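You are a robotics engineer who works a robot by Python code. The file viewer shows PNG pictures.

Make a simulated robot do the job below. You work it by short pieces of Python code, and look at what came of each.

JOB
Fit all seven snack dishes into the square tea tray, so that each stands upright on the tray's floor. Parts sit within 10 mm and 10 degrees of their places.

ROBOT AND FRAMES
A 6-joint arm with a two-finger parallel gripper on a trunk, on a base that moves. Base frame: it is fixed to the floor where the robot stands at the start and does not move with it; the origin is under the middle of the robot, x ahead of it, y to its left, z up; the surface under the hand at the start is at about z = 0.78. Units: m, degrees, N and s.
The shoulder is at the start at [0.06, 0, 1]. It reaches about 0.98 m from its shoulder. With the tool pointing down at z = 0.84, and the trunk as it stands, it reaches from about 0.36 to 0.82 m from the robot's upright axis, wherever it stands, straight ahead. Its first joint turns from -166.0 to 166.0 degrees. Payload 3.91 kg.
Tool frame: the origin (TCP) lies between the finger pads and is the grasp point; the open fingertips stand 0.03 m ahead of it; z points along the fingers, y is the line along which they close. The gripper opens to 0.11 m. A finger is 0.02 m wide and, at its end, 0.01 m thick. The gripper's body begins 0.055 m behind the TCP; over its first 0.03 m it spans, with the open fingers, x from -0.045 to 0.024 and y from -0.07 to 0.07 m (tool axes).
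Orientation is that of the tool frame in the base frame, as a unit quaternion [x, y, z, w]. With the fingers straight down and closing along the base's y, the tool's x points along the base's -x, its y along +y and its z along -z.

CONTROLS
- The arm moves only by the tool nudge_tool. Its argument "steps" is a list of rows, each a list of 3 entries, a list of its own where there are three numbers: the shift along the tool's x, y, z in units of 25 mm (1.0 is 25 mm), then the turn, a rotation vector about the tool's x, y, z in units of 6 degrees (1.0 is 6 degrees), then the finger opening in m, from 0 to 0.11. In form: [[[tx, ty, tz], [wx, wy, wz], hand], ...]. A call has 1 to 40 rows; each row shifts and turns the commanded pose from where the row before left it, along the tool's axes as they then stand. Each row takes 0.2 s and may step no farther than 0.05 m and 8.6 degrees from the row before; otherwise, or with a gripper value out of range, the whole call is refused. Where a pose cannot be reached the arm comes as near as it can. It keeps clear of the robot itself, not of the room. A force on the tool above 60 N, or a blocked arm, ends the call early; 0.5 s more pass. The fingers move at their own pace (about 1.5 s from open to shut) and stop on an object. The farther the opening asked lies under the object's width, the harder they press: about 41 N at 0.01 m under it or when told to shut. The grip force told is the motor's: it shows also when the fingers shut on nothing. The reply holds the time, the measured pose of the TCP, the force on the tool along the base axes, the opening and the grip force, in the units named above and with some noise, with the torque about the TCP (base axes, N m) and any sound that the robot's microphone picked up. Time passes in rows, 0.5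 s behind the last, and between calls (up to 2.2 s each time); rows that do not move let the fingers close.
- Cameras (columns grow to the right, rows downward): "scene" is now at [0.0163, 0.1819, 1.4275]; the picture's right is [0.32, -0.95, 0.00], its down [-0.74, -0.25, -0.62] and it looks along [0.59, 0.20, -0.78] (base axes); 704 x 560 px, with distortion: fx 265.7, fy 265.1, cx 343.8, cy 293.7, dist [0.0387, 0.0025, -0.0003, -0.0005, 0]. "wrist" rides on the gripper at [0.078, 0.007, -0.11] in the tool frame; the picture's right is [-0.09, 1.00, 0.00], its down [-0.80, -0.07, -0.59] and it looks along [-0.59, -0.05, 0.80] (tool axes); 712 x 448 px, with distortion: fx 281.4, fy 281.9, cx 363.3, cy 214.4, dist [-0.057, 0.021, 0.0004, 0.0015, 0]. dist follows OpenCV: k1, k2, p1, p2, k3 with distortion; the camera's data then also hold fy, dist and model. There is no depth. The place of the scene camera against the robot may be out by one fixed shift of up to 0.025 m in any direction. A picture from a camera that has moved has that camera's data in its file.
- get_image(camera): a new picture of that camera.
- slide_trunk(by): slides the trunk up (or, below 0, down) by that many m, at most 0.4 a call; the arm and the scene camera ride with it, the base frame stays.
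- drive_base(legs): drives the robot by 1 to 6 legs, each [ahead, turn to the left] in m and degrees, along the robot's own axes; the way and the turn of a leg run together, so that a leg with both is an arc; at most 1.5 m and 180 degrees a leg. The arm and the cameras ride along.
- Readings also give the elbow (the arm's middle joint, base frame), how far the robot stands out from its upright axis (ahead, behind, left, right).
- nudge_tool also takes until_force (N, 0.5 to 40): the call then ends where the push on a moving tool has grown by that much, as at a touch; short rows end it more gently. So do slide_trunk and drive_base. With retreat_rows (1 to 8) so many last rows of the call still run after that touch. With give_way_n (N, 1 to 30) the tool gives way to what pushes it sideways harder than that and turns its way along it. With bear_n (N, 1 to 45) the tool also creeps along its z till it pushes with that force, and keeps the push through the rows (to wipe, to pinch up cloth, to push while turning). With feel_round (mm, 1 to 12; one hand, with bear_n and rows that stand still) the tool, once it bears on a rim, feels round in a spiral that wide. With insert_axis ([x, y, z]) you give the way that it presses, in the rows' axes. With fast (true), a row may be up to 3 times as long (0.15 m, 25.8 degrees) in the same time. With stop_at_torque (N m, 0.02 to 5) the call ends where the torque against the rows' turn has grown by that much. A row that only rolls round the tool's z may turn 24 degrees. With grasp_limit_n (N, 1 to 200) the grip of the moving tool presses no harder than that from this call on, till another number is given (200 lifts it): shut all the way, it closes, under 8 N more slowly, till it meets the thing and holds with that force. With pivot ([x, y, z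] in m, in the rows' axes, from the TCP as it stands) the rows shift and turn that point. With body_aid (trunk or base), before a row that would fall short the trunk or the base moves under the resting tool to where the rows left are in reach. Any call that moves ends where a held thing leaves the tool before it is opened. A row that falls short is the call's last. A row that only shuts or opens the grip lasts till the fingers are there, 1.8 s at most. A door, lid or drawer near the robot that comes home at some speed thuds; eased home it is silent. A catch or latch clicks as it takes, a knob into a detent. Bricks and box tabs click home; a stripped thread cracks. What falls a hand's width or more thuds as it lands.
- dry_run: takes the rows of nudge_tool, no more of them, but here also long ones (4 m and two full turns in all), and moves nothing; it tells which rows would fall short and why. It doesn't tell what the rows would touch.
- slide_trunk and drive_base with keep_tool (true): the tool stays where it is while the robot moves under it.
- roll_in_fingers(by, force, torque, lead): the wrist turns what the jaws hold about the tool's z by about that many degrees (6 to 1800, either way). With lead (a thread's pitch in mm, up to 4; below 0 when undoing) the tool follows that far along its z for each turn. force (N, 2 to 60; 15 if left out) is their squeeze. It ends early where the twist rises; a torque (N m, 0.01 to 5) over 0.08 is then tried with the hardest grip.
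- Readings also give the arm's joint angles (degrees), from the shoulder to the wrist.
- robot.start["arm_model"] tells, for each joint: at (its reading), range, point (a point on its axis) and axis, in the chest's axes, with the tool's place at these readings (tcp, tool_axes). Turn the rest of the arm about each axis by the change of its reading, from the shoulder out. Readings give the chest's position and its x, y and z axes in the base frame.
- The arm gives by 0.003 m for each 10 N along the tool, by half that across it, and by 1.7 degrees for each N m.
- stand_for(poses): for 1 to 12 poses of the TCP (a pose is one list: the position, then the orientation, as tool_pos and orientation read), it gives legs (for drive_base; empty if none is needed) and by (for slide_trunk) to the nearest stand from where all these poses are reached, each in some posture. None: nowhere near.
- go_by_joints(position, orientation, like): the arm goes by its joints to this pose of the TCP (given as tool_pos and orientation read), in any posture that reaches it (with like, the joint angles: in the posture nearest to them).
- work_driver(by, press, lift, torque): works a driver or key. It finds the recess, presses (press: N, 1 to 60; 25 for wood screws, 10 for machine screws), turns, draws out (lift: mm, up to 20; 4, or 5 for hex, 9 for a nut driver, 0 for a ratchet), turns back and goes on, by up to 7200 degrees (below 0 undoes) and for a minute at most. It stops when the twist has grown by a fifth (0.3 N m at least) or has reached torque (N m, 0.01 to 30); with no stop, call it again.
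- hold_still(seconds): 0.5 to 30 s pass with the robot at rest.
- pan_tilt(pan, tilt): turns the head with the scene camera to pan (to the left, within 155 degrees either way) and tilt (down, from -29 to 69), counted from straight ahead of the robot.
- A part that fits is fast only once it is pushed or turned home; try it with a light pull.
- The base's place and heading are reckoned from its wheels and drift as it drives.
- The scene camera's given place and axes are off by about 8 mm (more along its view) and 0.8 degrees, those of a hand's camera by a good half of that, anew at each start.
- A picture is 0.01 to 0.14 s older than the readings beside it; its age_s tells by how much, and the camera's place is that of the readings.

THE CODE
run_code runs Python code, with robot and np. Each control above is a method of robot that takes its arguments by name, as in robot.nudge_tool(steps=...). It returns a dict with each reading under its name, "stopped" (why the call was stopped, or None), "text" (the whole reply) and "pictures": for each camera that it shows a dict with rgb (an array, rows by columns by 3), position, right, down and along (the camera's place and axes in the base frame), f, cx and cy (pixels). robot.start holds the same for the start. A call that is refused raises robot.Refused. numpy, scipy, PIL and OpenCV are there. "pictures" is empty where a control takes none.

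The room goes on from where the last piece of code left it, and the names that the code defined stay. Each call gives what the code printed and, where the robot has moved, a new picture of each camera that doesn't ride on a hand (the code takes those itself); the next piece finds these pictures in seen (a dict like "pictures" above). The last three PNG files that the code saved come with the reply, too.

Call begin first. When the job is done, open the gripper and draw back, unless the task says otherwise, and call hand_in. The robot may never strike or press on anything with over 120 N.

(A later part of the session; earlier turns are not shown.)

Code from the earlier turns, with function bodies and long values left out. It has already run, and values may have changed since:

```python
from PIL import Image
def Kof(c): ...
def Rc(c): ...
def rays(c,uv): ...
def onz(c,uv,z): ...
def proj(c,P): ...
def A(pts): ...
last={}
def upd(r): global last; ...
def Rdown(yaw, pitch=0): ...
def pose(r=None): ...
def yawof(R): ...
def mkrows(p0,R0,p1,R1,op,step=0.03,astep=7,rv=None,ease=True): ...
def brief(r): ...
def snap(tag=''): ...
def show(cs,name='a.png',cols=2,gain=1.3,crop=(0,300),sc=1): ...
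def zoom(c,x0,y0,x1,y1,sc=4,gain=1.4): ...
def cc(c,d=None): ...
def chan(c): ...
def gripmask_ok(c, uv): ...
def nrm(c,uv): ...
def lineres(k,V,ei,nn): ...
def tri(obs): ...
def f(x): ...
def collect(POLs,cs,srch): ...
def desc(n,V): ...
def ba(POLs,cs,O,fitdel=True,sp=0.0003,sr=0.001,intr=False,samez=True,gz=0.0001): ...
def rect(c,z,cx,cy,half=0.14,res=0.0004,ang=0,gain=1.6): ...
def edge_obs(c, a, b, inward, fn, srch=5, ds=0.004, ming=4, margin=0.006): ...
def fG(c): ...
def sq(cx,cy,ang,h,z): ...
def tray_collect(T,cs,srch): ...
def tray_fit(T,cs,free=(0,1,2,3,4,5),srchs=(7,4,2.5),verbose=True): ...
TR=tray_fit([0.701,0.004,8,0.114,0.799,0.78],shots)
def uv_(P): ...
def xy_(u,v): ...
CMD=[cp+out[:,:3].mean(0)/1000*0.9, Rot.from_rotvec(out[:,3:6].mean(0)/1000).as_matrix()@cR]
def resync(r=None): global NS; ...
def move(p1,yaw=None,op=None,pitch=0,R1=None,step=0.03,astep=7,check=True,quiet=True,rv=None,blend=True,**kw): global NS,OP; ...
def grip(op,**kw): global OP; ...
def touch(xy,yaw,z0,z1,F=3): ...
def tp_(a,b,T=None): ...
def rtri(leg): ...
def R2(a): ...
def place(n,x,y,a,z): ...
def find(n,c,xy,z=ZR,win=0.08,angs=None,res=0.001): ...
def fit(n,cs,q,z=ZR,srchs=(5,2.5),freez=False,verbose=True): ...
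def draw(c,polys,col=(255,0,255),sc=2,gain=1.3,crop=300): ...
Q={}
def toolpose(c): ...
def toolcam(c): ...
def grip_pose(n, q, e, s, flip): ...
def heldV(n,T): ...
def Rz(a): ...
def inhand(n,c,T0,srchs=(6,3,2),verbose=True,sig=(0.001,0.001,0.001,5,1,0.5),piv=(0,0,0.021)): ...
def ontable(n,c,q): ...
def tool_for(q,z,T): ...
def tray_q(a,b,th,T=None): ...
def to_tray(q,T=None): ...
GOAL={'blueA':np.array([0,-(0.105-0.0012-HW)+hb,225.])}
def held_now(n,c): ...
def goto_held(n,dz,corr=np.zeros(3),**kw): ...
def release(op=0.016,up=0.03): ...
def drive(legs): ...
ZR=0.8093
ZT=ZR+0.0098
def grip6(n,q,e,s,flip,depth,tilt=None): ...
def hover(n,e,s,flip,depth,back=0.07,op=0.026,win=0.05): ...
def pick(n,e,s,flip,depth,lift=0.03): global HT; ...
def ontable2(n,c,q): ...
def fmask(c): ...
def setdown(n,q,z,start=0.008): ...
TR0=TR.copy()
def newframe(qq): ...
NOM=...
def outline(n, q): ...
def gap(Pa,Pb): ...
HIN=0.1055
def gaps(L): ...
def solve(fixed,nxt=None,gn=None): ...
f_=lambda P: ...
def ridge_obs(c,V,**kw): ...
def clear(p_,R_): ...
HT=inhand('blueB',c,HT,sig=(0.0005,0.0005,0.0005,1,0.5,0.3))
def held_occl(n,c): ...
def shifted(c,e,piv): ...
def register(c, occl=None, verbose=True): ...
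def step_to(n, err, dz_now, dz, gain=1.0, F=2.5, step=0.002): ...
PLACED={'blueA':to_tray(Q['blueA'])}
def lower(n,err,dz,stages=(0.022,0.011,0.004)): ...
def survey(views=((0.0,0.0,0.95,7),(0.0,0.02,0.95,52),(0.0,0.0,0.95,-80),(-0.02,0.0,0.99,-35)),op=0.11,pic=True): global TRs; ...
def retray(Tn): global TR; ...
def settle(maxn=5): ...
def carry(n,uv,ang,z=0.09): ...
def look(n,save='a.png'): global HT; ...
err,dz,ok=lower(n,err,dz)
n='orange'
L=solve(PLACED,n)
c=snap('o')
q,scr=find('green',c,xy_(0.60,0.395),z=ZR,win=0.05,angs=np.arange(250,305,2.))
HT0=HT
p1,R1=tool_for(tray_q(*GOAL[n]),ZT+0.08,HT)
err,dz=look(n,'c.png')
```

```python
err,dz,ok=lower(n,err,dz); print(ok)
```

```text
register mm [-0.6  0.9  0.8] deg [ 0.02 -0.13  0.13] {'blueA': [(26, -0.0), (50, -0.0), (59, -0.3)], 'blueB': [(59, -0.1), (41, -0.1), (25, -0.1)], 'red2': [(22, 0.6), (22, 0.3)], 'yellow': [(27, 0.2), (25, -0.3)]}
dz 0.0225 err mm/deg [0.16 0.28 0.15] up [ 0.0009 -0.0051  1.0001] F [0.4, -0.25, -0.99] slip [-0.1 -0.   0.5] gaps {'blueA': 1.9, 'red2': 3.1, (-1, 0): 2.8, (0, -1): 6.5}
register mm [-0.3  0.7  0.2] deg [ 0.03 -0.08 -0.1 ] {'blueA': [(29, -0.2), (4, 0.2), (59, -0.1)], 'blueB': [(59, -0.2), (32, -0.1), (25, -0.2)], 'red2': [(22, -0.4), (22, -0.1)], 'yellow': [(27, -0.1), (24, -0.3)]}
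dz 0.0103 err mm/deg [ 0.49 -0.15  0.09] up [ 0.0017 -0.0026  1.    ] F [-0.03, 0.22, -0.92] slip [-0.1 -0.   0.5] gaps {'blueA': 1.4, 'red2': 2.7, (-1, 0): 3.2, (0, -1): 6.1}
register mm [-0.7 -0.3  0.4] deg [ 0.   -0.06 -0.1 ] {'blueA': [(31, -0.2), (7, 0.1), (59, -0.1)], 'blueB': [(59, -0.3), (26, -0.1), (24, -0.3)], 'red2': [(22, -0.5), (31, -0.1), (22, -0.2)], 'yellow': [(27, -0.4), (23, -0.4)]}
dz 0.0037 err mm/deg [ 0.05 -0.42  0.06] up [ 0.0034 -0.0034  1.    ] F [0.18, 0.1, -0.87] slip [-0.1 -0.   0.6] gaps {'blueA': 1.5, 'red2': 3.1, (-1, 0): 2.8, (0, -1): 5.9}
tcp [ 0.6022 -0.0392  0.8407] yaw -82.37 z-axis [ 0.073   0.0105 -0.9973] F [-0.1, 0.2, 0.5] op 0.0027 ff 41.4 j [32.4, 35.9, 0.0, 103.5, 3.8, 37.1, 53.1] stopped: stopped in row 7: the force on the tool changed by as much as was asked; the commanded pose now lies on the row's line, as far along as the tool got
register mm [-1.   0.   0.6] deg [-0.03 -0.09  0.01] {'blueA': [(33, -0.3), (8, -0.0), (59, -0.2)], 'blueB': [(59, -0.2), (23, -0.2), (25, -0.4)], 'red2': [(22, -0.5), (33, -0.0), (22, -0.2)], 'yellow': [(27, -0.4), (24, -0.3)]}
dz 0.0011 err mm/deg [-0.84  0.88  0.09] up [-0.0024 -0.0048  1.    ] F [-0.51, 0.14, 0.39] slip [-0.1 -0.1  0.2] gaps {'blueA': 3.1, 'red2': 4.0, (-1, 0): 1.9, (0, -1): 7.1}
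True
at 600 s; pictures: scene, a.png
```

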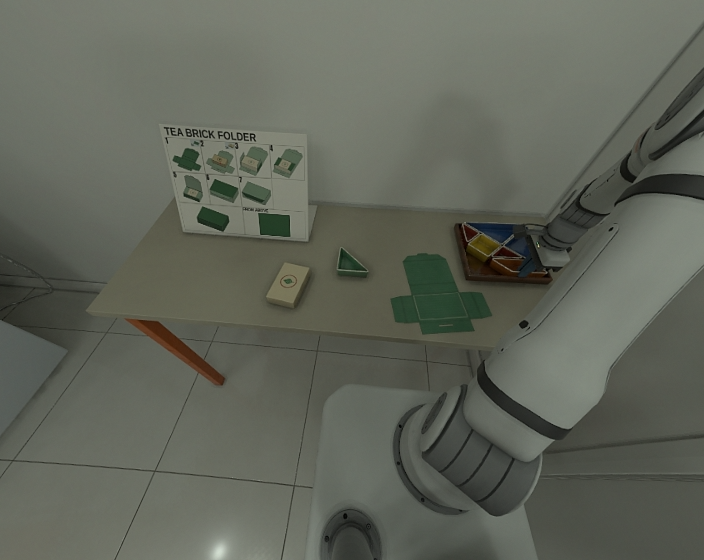

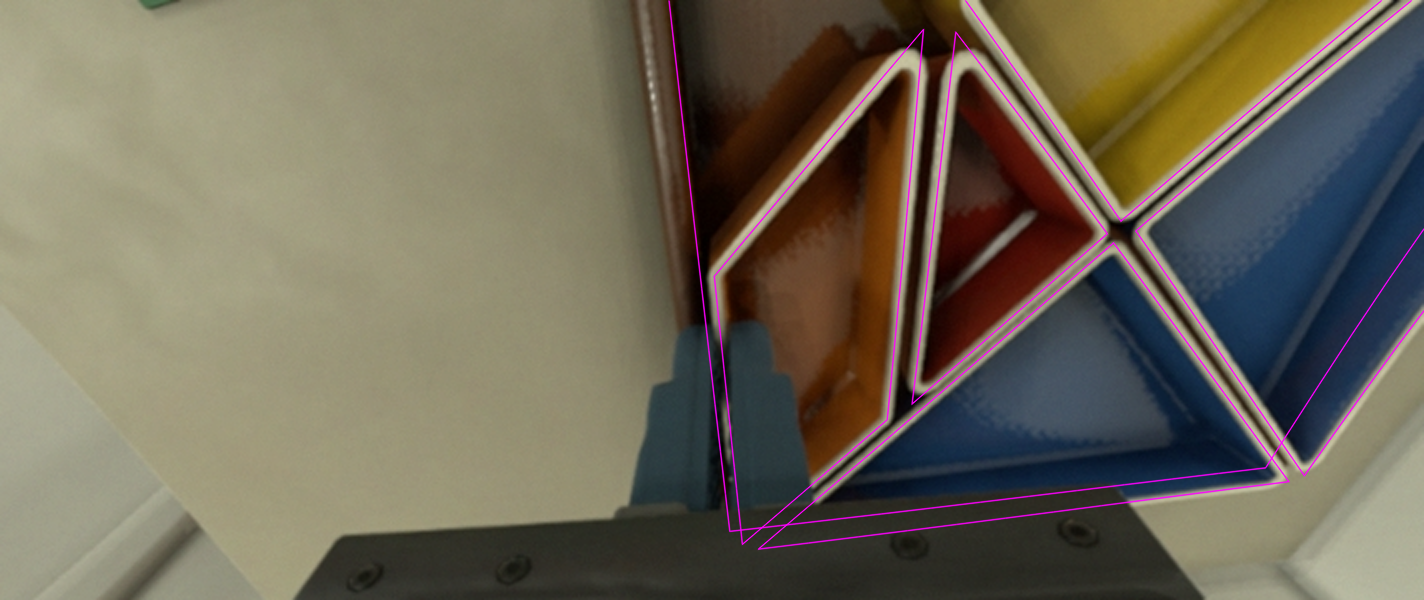

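```python
move(CMD[0]+[0,0,0.0012],blend=False)
step_to(n,err+[-0.0002,0.0002,0],dz,None,gain=0.8); err,dz=look(n,None)
assert settle(7)
err,dz=look(n,None)
release(op=0.014); PLACED[n]=GOAL[n]+err
move(CMD[0]+[0,0,0.06])
c1=survey(views=((-0.01,0.02,0.95,-80),(-0.05,0.02,0.96,-10),(-0.01,0.03,0.95,52),(-0.01,0.04,0.96,110)))
retray(TR+np.r_[(TRs[:3]-TR[:3])*0.4,0,0,0])
n='green'; L=solve(PLACED,n); GOAL[n]=L[n]; print(GOAL[n])
```

```text
register mm [-0.1  0.9  0.6] deg [ 0.01 -0.1  -0.04] {'blueA': [(32, -0.3), (8, 0.1), (59, -0.2)], 'blueB': [(59, -0.3), (24, -0.2), (24, -0.3)], 'red2': [(22, -0.4), (33, -0.1), (22, -0.1)], 'yellow': [(27, -0.3), (23, -0.4)]}
dz 0.0023 err mm/deg [-0.08 -0.4   0.06] up [ 0.0007 -0.0033  1.    ] F [0.19, 0.23, -1.39] slip [-0.1 -0.1  0.3] gaps {'blueA': 1.6, 'red2': 3.2, (-1, 0): 2.7, (0, -1): 5.9}
settle [-0.13, -0.11, -0.83]
settle [0.01, 0.2, -0.97]
settle [0.28, 0.05, 0.41]
register mm [-1.8  0.9  0.2] deg [ 0.01 -0.09 -0.08] {'blueA': [(32, -0.3), (8, 0.1), (59, -0.1)], 'blueB': [(59, -0.2), (24, -0.2), (24, -0.3)], 'red2': [(22, -0.5), (33, -0.1), (22, -0.2)], 'yellow': [(27, -0.3), (23, -0.4)]}
dz 0.0010 err mm/deg [ 0.5  -0.54  0.06] up [-0.0027 -0.0034  1.    ] F [0.16, -0.34, 0.34] slip [-0.1 -0.1  0.2] gaps {'blueA': 1.1, 'red2': 2.7, (-1, 0): 3.2, (0, -1): 5.7}
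tray now - tray model [-0.0001  0.      0.0625]
blueA [  0.0006  -0.0681 225.588   -0.0001] moved [-0.4 -0.3  0. ] pts 371 res 0.07
blueB [  0.07    -0.0002 315.3758  -0.0001] moved [-0.5 -0.3  0. ] pts 433 res 0.08
red2 [ -0.033   -0.0009 135.2419   0.0007] moved [-0.4 -0.4 -0.1] pts 208 res 0.10
yellow [  0.0003   0.0507 314.8109   0.0007] moved [-0.4 -0.4  0. ] pts 288 res 0.07
red1 [ 0.052   0.0858 44.9135  0.0005] moved [-0.4 -0.4  0.2] pts 156 res 0.10
orange [ -0.0771  -0.0271 270.0313   0.001 ] moved [ 0.1 -0.2 -0.2] pts 258 res 0.09
{('blueA', 'blueB'): 1.5, ('blueA', 'red2'): 0.1, ('blueA', 'orange'): 0.8, ('blueB', 'yellow'): 1.5, ('blueB', 'red1'): 2.0, ('red2', 'yellow'): 0.7, ('red2', 'orange'): 2.0, ('yellow', 'red1'): 2.2, ('blueA', 'yellow'): 2.1, ('blueB', 'red2'): 4.2, ('blueA', (0, -1)): 2.2, ('blueB', (1, 0)): 0.7, ('blueB', (0, 1)): 6.8, ('blueB', (0, -1)): 6.9, ('red1', (0, 1)): 2.8, ('red1', (1, 0)): 6.6, ('orange', (-1, 0)): 3.4, ('orange', (0, -1)): 5.6}
{('blueA', 'blueB'): np.float64(1.5), ('blueA', 'red2'): np.float64(0.1), ('blueA', 'orange'): np.float64(0.8), ('blueB', 'yellow'): np.float64(1.5), ('blueB', 'red1'): np.float64(2.0), ('red2', 'yellow'): np.float64(0.7), ('red2', 'orange'): np.float64(2.0), ('yellow', 'red1'): np.float64(2.2), ('yellow', 'green'): np.float64(2.6), ('orange', 'green'): np.float64(3.2), ('blueA', 'yellow'): np.float64(2.1), ('blueB', 'red2'): np.float64(4.2), ('blueA', (0, -1)): np.float64(2.2), ('blueB', (1, 0)): np.float64(0.8), ('blueB', (0, 1)): np.float64(6.9), ('blueB', (0, -1)): np.float64(6.8), ('red1', (0, 1)): np.float64(2.8), ('red1', (1, 0)): np.float64(6.5), ('orange', (-1, 0)): np.float64(3.4), ('orange', (0, -1)): np.float64(5.6), ('green', (-1, 0)): np.float64(2.7), ('green', (0, 1)): np.float64(2.7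)}
[ -0.0695   0.0695 270.    ]
at 623 s; pictures: scene, a.png
```

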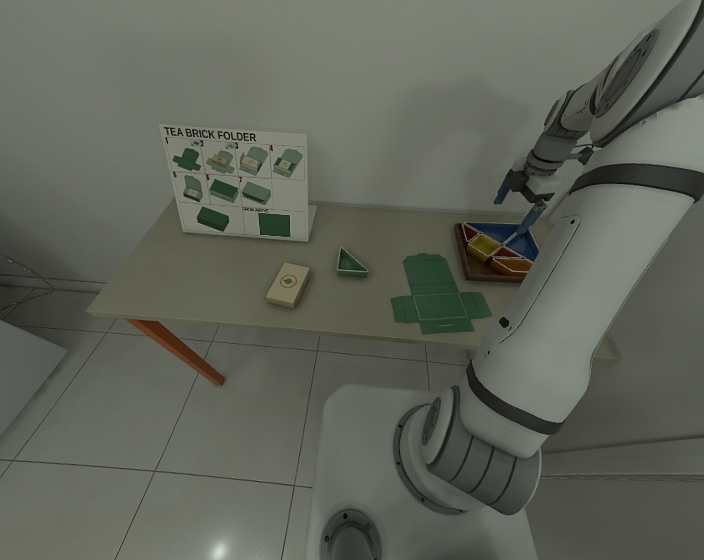

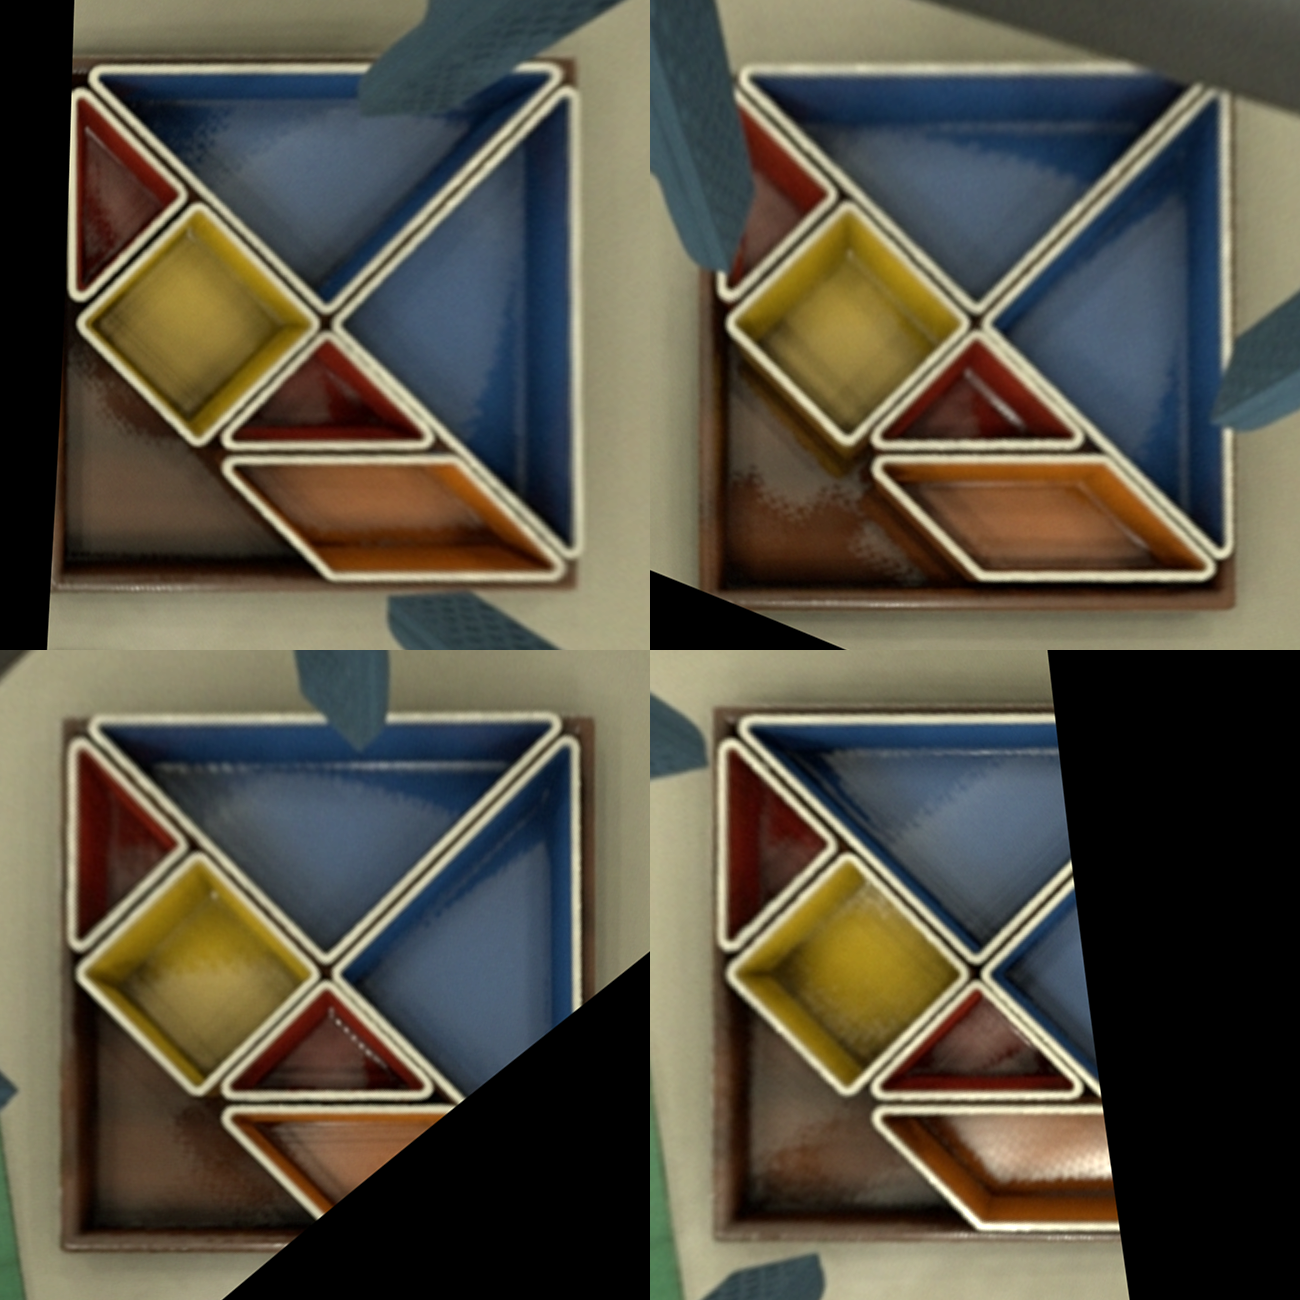

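```python
move([*xy_(0.57,0.30),0.95],95,op=0.022)
assert hover(n,0,0.032,1,0.0105,op=0.022,back=0.06,win=0.04)
pick(n,0,0.032,1,0.0105); HT0=HT
print('rim in tool z',heldV(n,HT)[:,2])
move(CMD[0]+[0,0,0.06],step=0.015)
p1,R1=tool_for(tray_q(*GOAL[n]),ZT+0.08,HT); print(clear(p1,R1))
move(p1,R1=R1,step=0.02,astep=6,quiet=False)
goto_held(n,0.038,step=0.008,until_force=3)
err,dz=look(n,'c.png')
```

```text
found [  0.5529   0.4462 275.4991] 27.584421
green [  0.5534   0.4462 275.7026   0.8093] pts [38 55 20] med|res| 0.17 edge res [0.17, 0.13, 0.62]
shift [-0.0014  0.001   0.2036  0.    ]
green [  0.5536   0.4442 275.7607   0.8093] pts [37 55 21] med|res| 0.19 edge res [0.12, 0.07, 0.28]
green [  0.5539   0.4448 275.8064   0.8093] pts [38 55 21] med|res| 0.24 edge res [0.19, 0.15, 1.3]
in hand: d(mm) [ 0.3   0.18 -1.74] d(deg) [ 0.01 -0.03  0.08] pts [ 75 109  41] res [-0.01, 0.02, -0.0] med 0.18 t [ 0.0016 -0.0309  0.0212] up [ 0.0024 -0.0799 -0.9968] yaw 0.11
wall point in tool [0.0019 0.0007 0.0187]
tcp [0.5218 0.4432 0.8302] yaw 95.84 z-axis [ 0.0787  0.0097 -0.9969] F [0.1, 0.7, 0.3] op 0.0032 ff 40.8 j [-25.6, 30.5, 0.0, 116.8, -4.2, 28.6, -60.4] stopped: None
tcp [0.5194 0.4429 0.8597] yaw 95.84 z-axis [ 0.0774  0.0082 -0.997 ] F [0.9, -0.5, -0.7] op 0.0032 ff 40.8 j [-25.6, 27.1, 0.0, 116.3, -3.7, 32.7, -61.0] stopped: None
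mean force [-0.05, -0.02, -0.9] [0.0, 0.04, 0.01]
in hand: d(mm) [ 0.14  0.32 -0.13] d(deg) [ 0.26 -0.38 -0.01] pts [ 36 109  49] res [-0.04, -0.03, 0.04] med 0.13 t [ 0.0018 -0.0305  0.0209] up [ 0.009  -0.0753 -0.9971] yaw 0.10
rim in tool z [0.0183 0.0191 0.0254]
umax 0.665 vmin -0.105 vmax 0.061
tcp [0.5916 0.0579 0.9185] yaw 96.80 z-axis [ 0.0779  0.0004 -0.997 ] F [-0.3, 0.3, -1.6] op 0.0032 ff 40.8 j [22.4, 23.4, 0.0, 110.4, 1.8, 42.0, -114.4] stopped: None
register mm [-0.3 -0.8 -0.6] deg [-0.13 -0.09 -0.16] {'blueA': [(6, -0.5), (8, -0.4)], 'blueB': [(11, 0.0), (47, -0.4), (59, -0.1)], 'red2': [(22, -0.3), (23, -0.0), (7, -0.1)], 'yellow': [(27, -0.2), (27, -0.2), (27, 0.4)], 'red1': [(22, -0.0), (33, 0.3), (22, -0.3)], 'orange': [(22, -0.3), (23, -0.4)]}
dz 0.0372 err mm/deg [0.9  2.03 0.09] up [-0.0026  0.0034  1.    ] F [0.22, 0.16, -0.84] slip [-0. -0. -0.] gaps {'yellow': 3.4, 'orange': 3.9, (-1, 0): 3.5, (0, 1): 0.5}
at 646 s; pictures: scene, b.png, a.png, c.png
```

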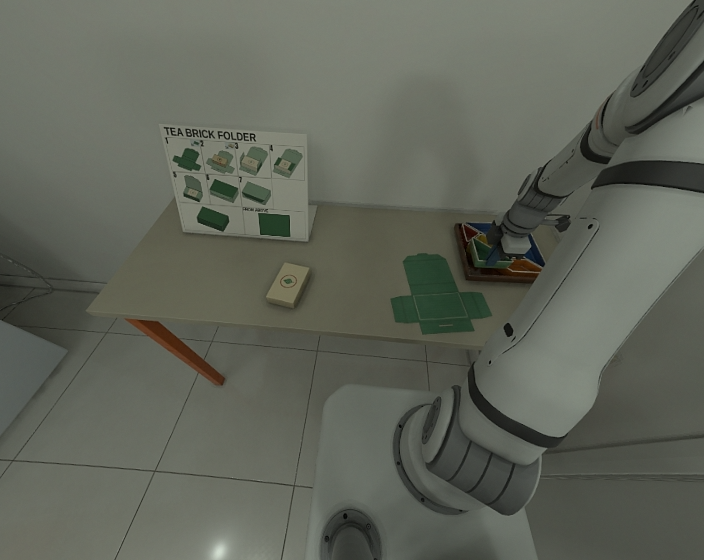

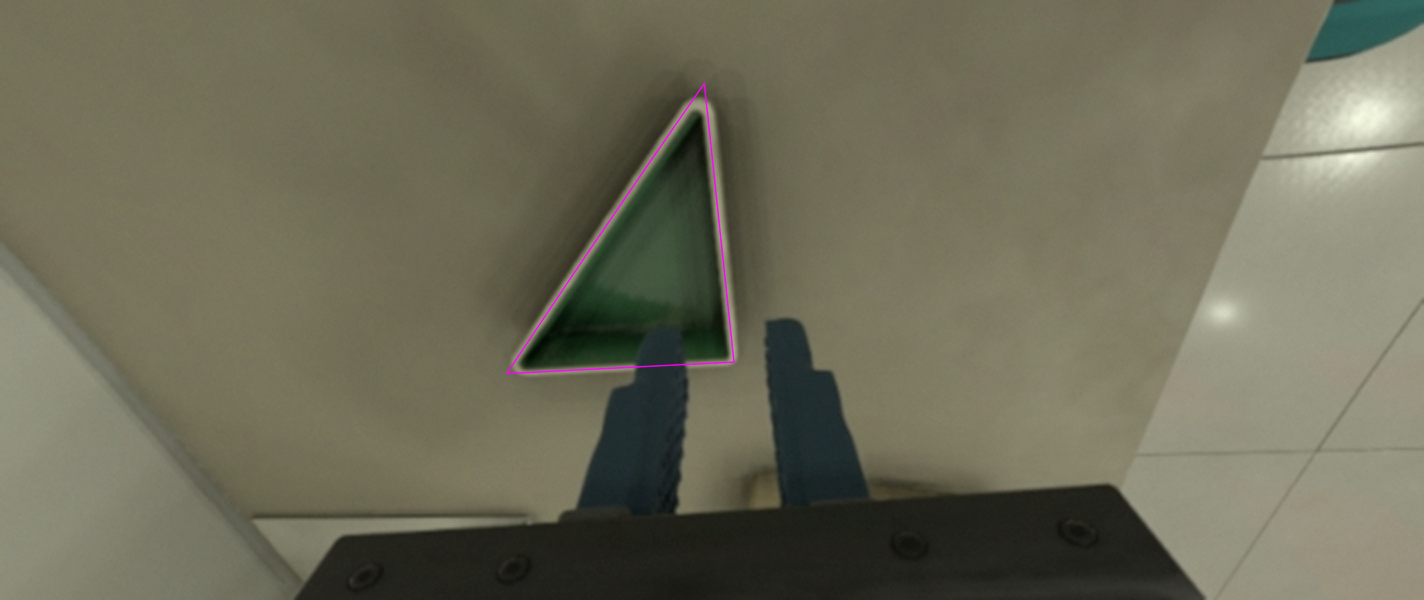

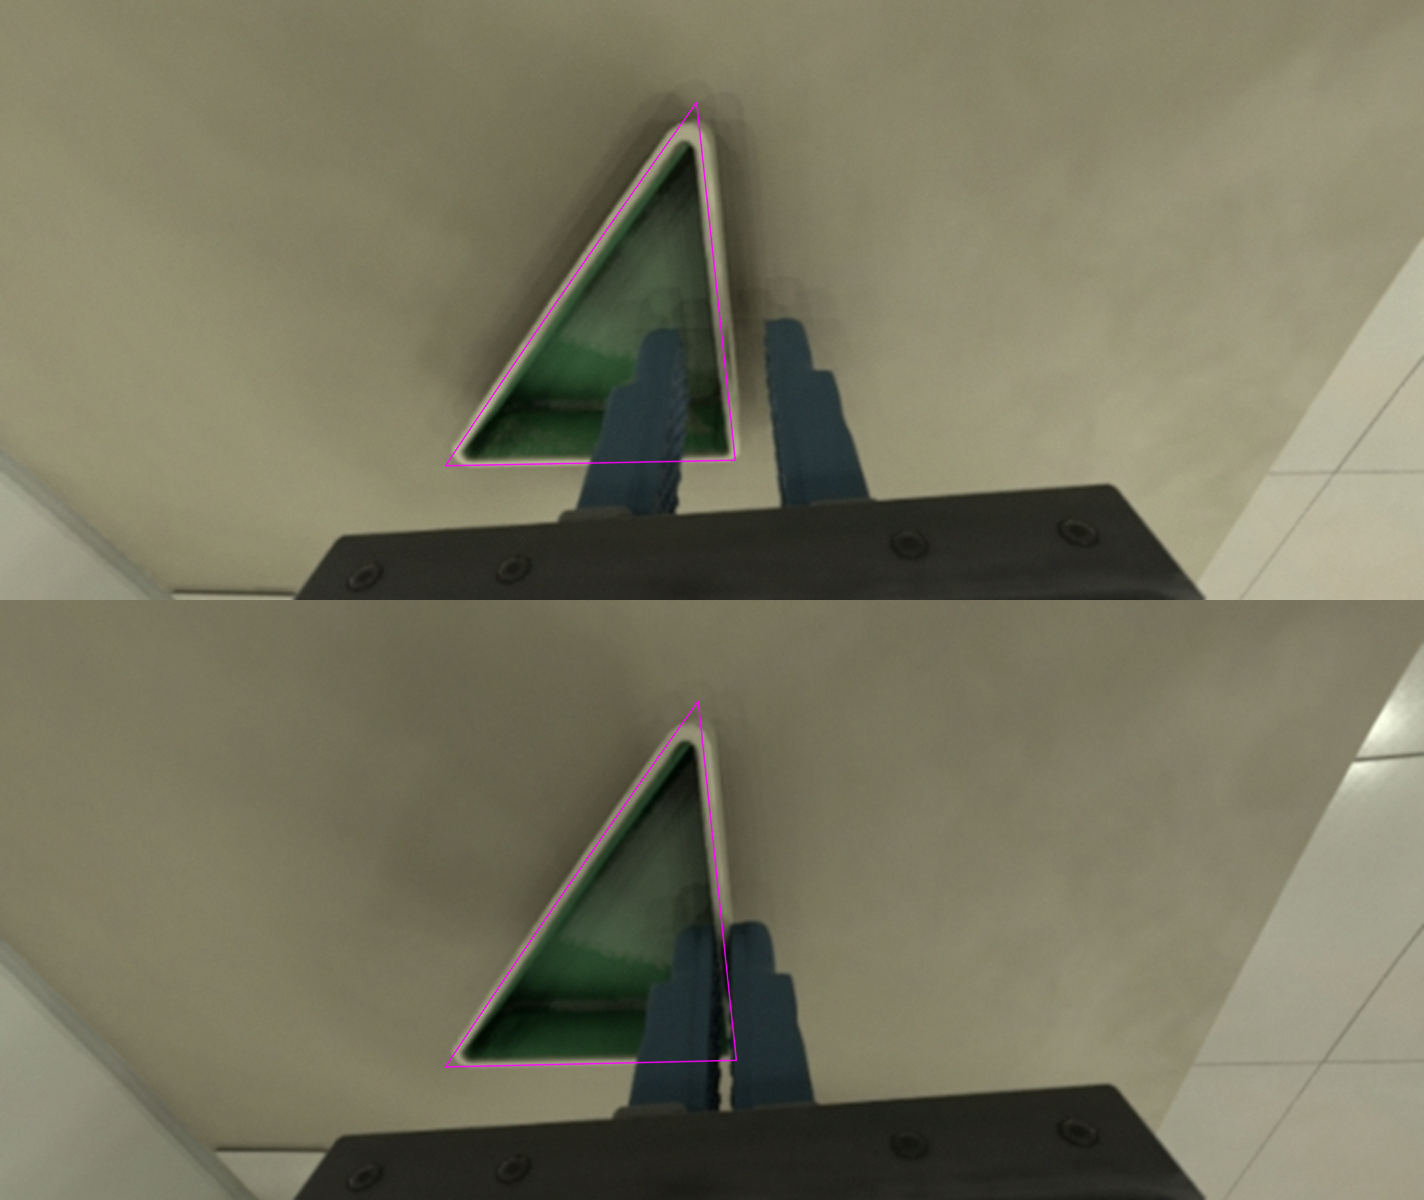

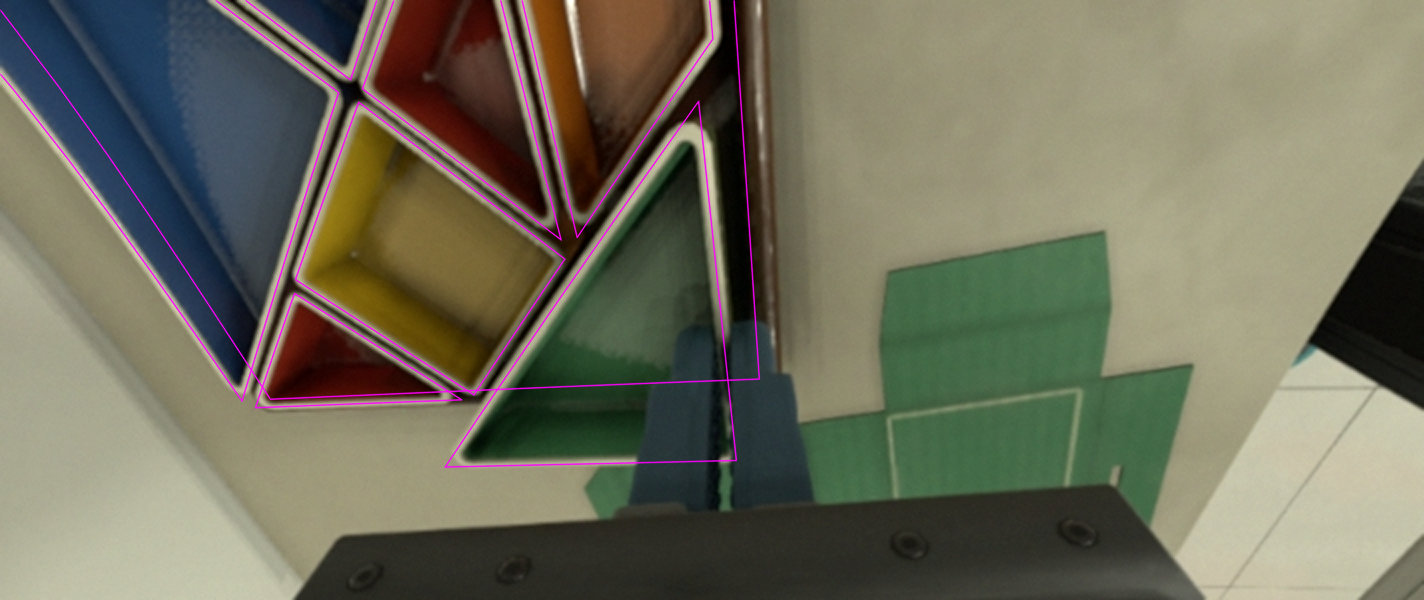

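```python
err,dz,ok=lower(n,err,dz); print(ok)
```

```text
register mm [ 0.2 -0.2 -2.5] deg [-0.2   0.02 -0.02] {'blueA': [(8, -0.5), (10, -0.5)], 'blueB': [(13, -0.2), (38, -0.3), (59, -0.2)], 'red2': [(22, -0.3), (24, 0.0), (8, -0.2)], 'yellow': [(27, -0.2), (27, -0.4), (27, 0.5), (15, -0.5)], 'red1': [(22, -0.0), (33, 0.3), (22, -0.5)], 'orange': [(1, 1.2), (23, -0.6), (23, -0.3)]}
dz 0.0228 err mm/deg [-1.49 -0.51  0.09] up [-0.0024  0.0032  1.    ] F [0.12, -0.5, -0.91] slip [-0. -0.  0.] gaps {'yellow': 3.3, 'orange': 3.7, (-1, 0): 1.1, (0, 1): 3.1}
register mm [-0.  -1.1  0.2] deg [-0.19 -0.05 -0.12] {'blueA': [(7, -0.3), (9, -0.4)], 'blueB': [(12, -0.3), (31, -0.4), (59, -0.3)], 'red2': [(22, -0.4), (24, -0.2), (8, -0.4)], 'yellow': [(27, -0.2), (27, -0.4), (27, 0.4), (1, -0.9)], 'red1': [(22, 0.1), (33, 0.3), (22, -0.5)], 'orange': [(23, -0.4), (23, -0.6)]}
dz 0.0111 err mm/deg [0.71 0.29 0.07] up [-0.0035  0.0025  1.    ] F [-0.2, 0.23, -1.24] slip [-0.  0. -0.] gaps {'yellow': 2.3, 'orange': 2.8, (-1, 0): 3.4, (0, 1): 2.3}
register mm [-0.1  1.2  0.2] deg [-0.1  -0.14 -0.14] {'blueA': [(7, -0.6), (9, -0.4)], 'blueB': [(11, -0.3), (26, -0.5), (59, -0.3)], 'red2': [(22, -0.5), (24, -0.3), (8, -0.3)], 'yellow': [(27, -0.2), (27, -0.4), (27, 0.5), (7, -0.5)], 'red1': [(22, -0.1), (33, 0.2), (22, -0.5)], 'orange': [(23, -0.5), (23, -0.2)]}
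dz 0.0031 err mm/deg [ 0.54 -0.05  0.09] up [-0.0022  0.003   1.    ] F [0.28, 0.05, -0.97] slip [-0.  0. -0.] gaps {'yellow': 2.2, 'orange': 2.6, (-1, 0): 3.2, (0, 1): 2.6}
tcp [0.5907 0.0592 0.8404] yaw 97.20 z-axis [ 0.0763  0.002  -0.9971] F [0.3, 0.2, 0.2] op 0.0032 ff 41.1 j [22.4, 31.2, 0.0, 113.0, 2.4, 31.6, -115.6] stopped: stopped in row 4: the force on the tool changed by as much as was asked; the commanded pose now lies on the row's line, as far along as the tool got
register mm [ 0.2 -0.4 -0.7] deg [-0.15 -0.05 -0.1 ] {'blueA': [(7, -0.5), (9, -0.4)], 'blueB': [(11, -0.3), (25, -0.4), (59, -0.3)], 'red2': [(22, -0.5), (24, -0.3), (8, -0.3)], 'yellow': [(27, -0.2), (27, -0.4), (27, 0.4), (26, -0.4)], 'red1': [(22, -0.1), (33, 0.3), (22, -0.6)], 'orange': [(23, -0.5), (23, -0.2)]}
dz 0.0015 err mm/deg [-0.09 -0.11  0.09] up [-0.0027  0.0013  1.0001] F [-0.26, -0.36, 0.73] slip [-0.  0. -0.] gaps {'yellow': 2.6, 'orange': 3.0, (-1, 0): 2.5, (0, 1): 2.7}
True
at 657 s; pictures: scene, a.png
```

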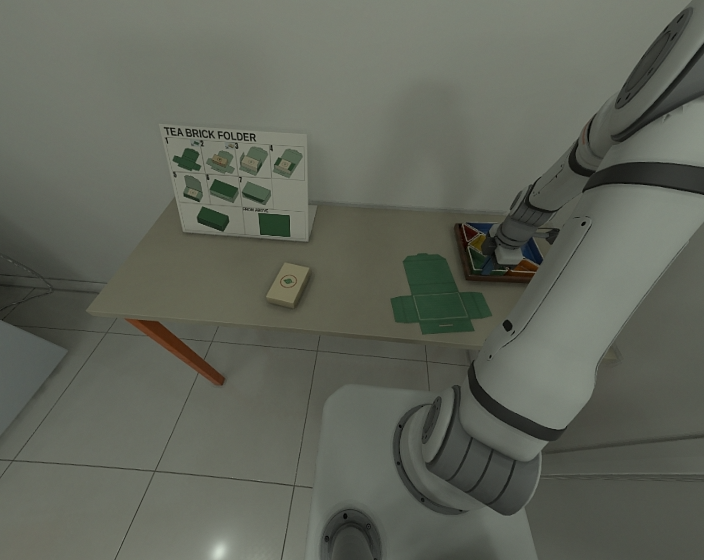

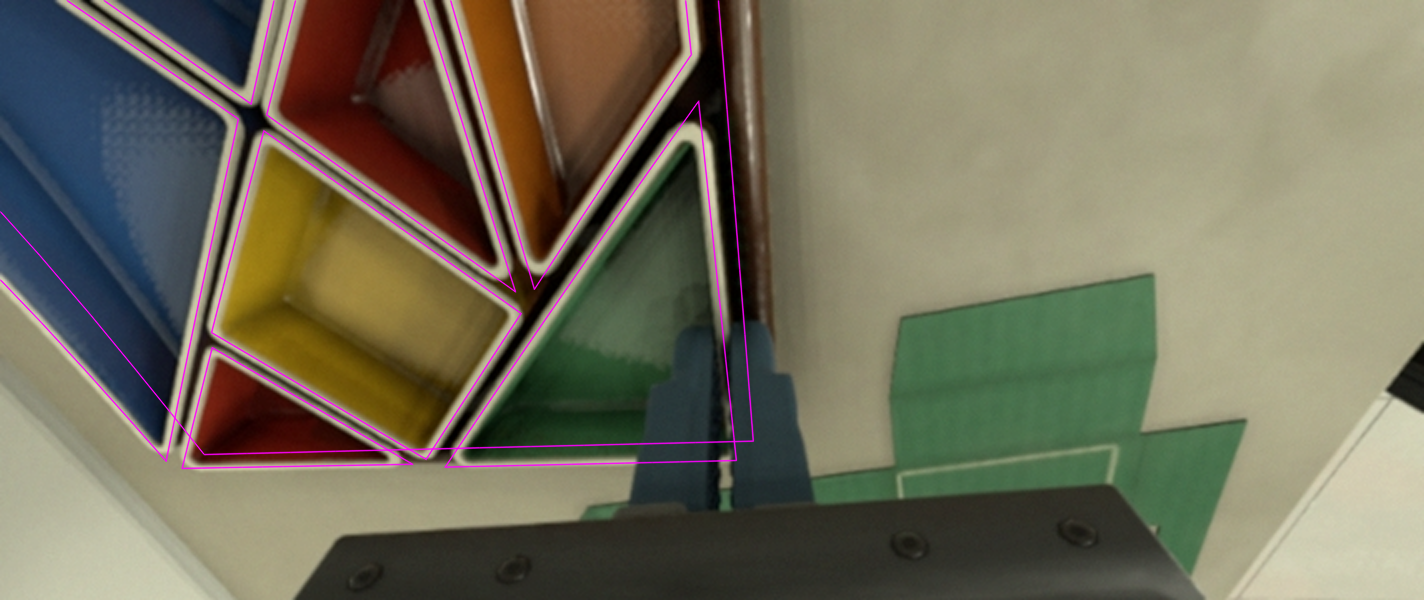

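```python
release(op=0.014); PLACED[n]=GOAL[n]+err
move(CMD[0]+[0,0,0.06])
c1=survey(views=((-0.01,0.04,0.97,110),(-0.02,0.02,0.98,52),(-0.06,0.0,1.0,7),(-0.02,0.04,0.98,-60)))
for m in PLACED:
    d=PLACED[m]-np.array(NOM[m]); print(m,'from its place: %.1f mm, %.1f deg'%(np.linalg.norm(d[:2])*1000,d[2]))
print('tray vs start',TRs[:3]-TR0[:3])
move([*xy_(0.50,0.10),1.06],0,op=0.11)
move([*xy_(0.44,0.42),1.08],20,op=0.11,quiet=False)
r=robot.pan_tilt(pan=5,tilt=50); upd(robot.hold_still(seconds=2))
c=robot.get_image(camera='scene')['pictures']['scene']
Image.fromarray(zoom(c,130,120,640,400,3,1.6)).save('b.png')
```

```text
tray now - tray model [ 0.0001 -0.0003  0.0809]
blueA [  0.0007  -0.0684 225.5837  -0.0003] moved [ 0.  -0.3  0. ] pts 399 res 0.09
blueB [  0.07    -0.0005 315.3764  -0.0004] moved [-0.  -0.3  0. ] pts 413 res 0.08
red2 [ -0.033   -0.0012 135.2637   0.0005] moved [ 0.  -0.4  0. ] pts 208 res 0.07
yellow [  0.0003   0.0503 314.8117   0.0005] moved [-0.  -0.4  0. ] pts 288 res 0.07
red1 [ 0.0518  0.0853 44.8793  0.0005] moved [-0.2 -0.4 -0. ] pts 198 res 0.08
orange [ -0.077   -0.0275 270.0156   0.001 ] moved [ 0.1 -0.4  0. ] pts 255 res 0.07
green [ -0.0695   0.0692 270.0834   0.0012] moved [ 0.1 -0.2 -0. ] pts 348 res 0.08
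{('blueA', 'blueB'): 1.5, ('blueA', 'red2'): 0.1, ('blueA', 'orange'): 0.7, ('blueB', 'yellow'): 1.4, ('blueB', 'red1'): 2.0, ('red2', 'yellow'): 0.6, ('red2', 'orange'): 1.9, ('yellow', 'red1'): 2.0, ('yellow', 'green'): 2.7, ('orange', 'green'): 3.1, ('blueA', 'yellow'): 2.0, ('blueB', 'red2'): 4.2, ('blueA', (0, -1)): 1.9, ('blueB', (1, 0)): 0.7, ('blueB', (0, 1)): 7.2, ('blueB', (0, -1)): 6.5, ('red1', (0, 1)): 3.2, ('red1', (1, 0)): 6.7, ('orange', (-1, 0)): 3.5, ('orange', (0, -1)): 5.2, ('green', (-1, 0)): 2.7, ('green', (0, 1)): 2.9}
blueA from its place: 0.8 mm, 0.6 deg
blueB from its place: 1.1 mm, 0.4 deg
red2 from its place: 1.9 mm, 0.3 deg
yellow from its place: 1.5 mm, -0.2 deg
red1 from its place: 0.9 mm, -0.1 deg
orange from its place: 1.7 mm, 0.0 deg
green from its place: 0.6 mm, 0.1 deg
tray vs start [ 0.0002  0.0002 -0.3291]
tcp [0.3962 0.4614 1.0809] yaw 19.58 z-axis [-0.0006 -0.0082 -1.    ] F [-0.3, 0.0, 0.0] op 0.1098 ff 0.1 j [-36.8, 0.3, 0.0, 113.4, -0.3, 66.6, 23.5] stopped: None
at 682 s; pictures: scene, a.png, b.png
```

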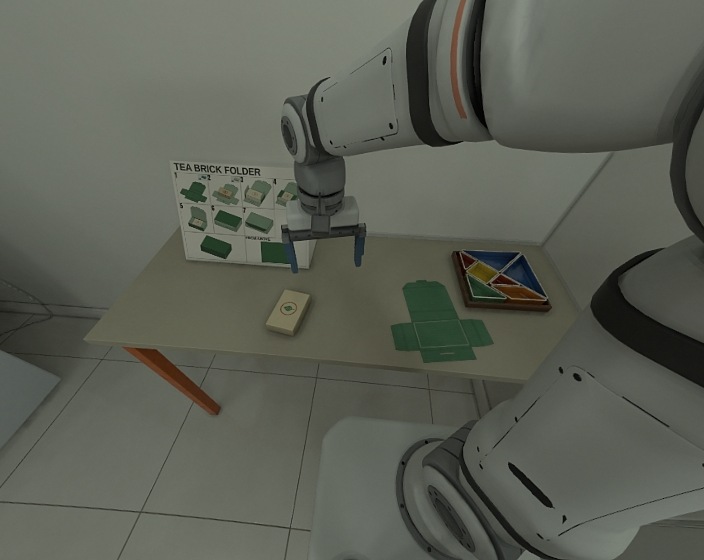

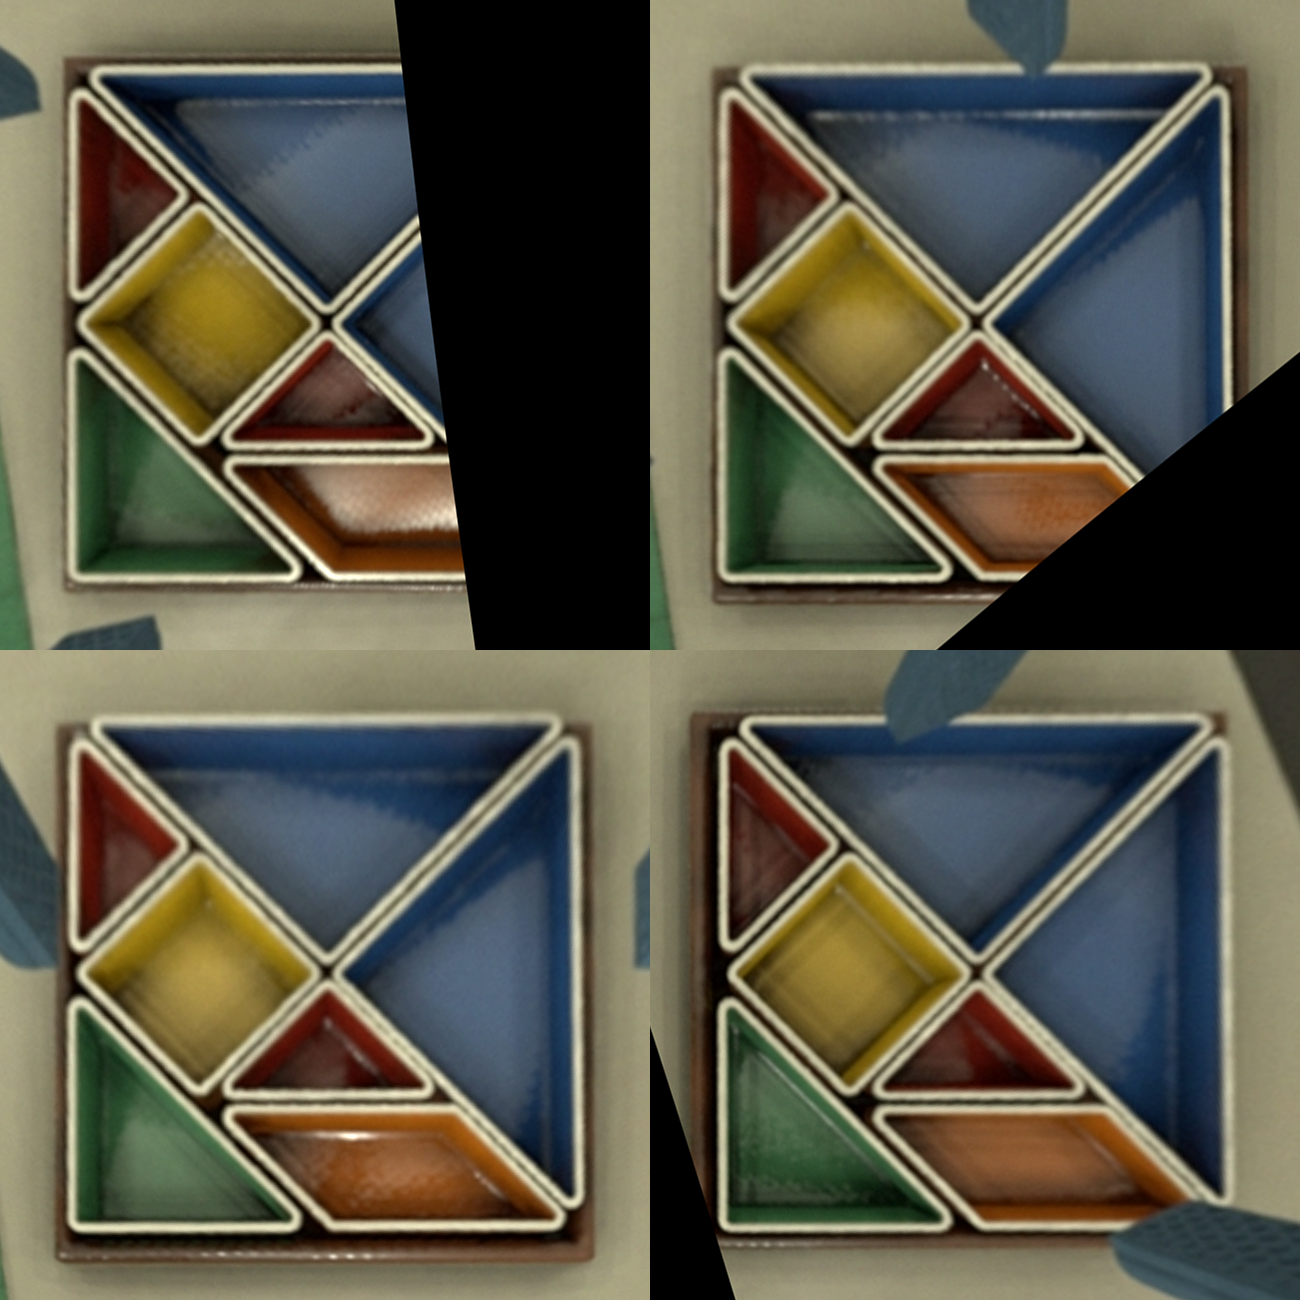

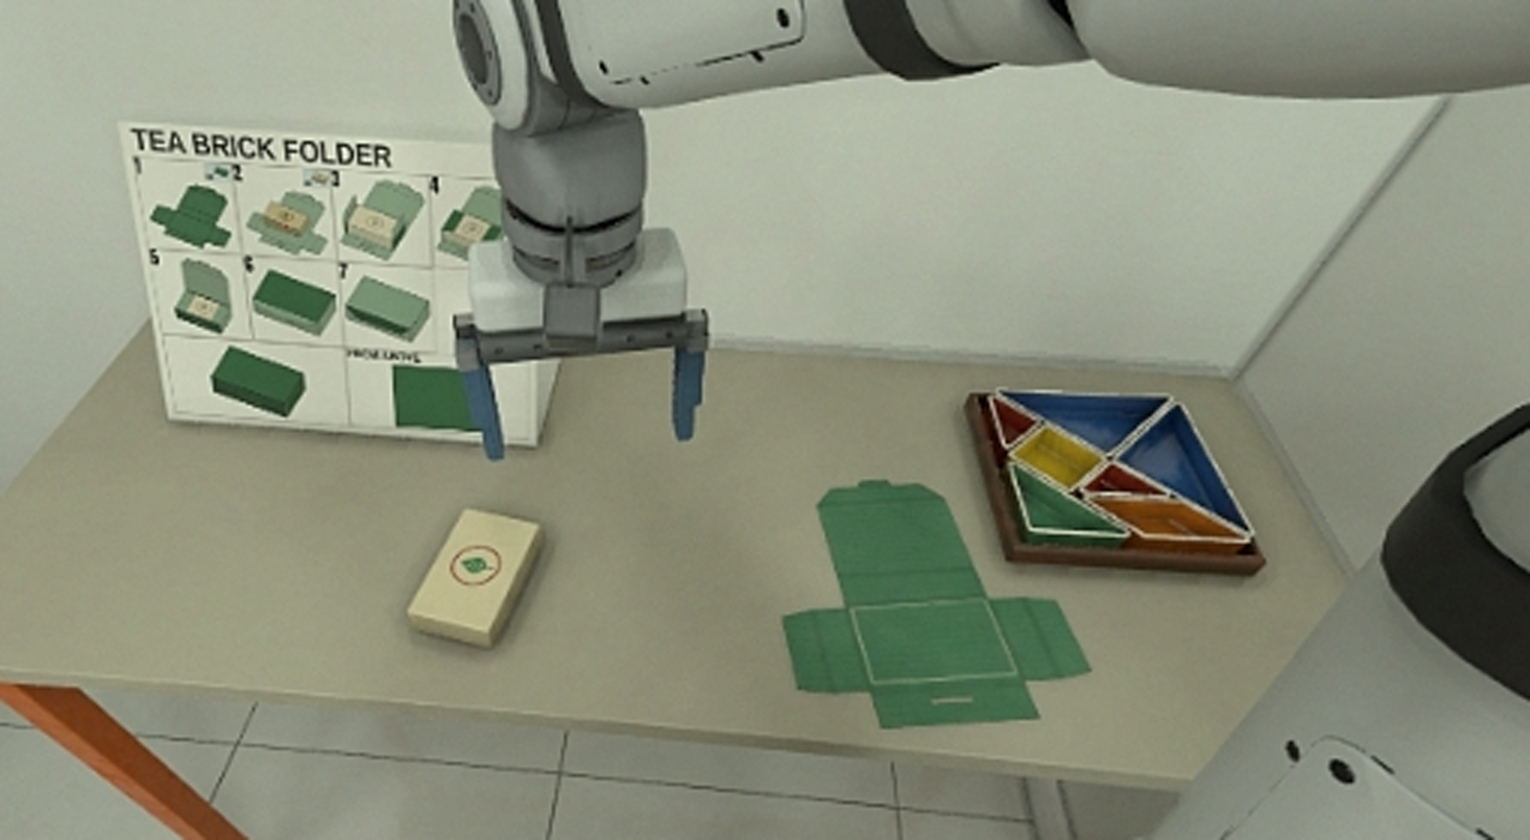

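Request:
hand_in()

```text
Handed in.
```

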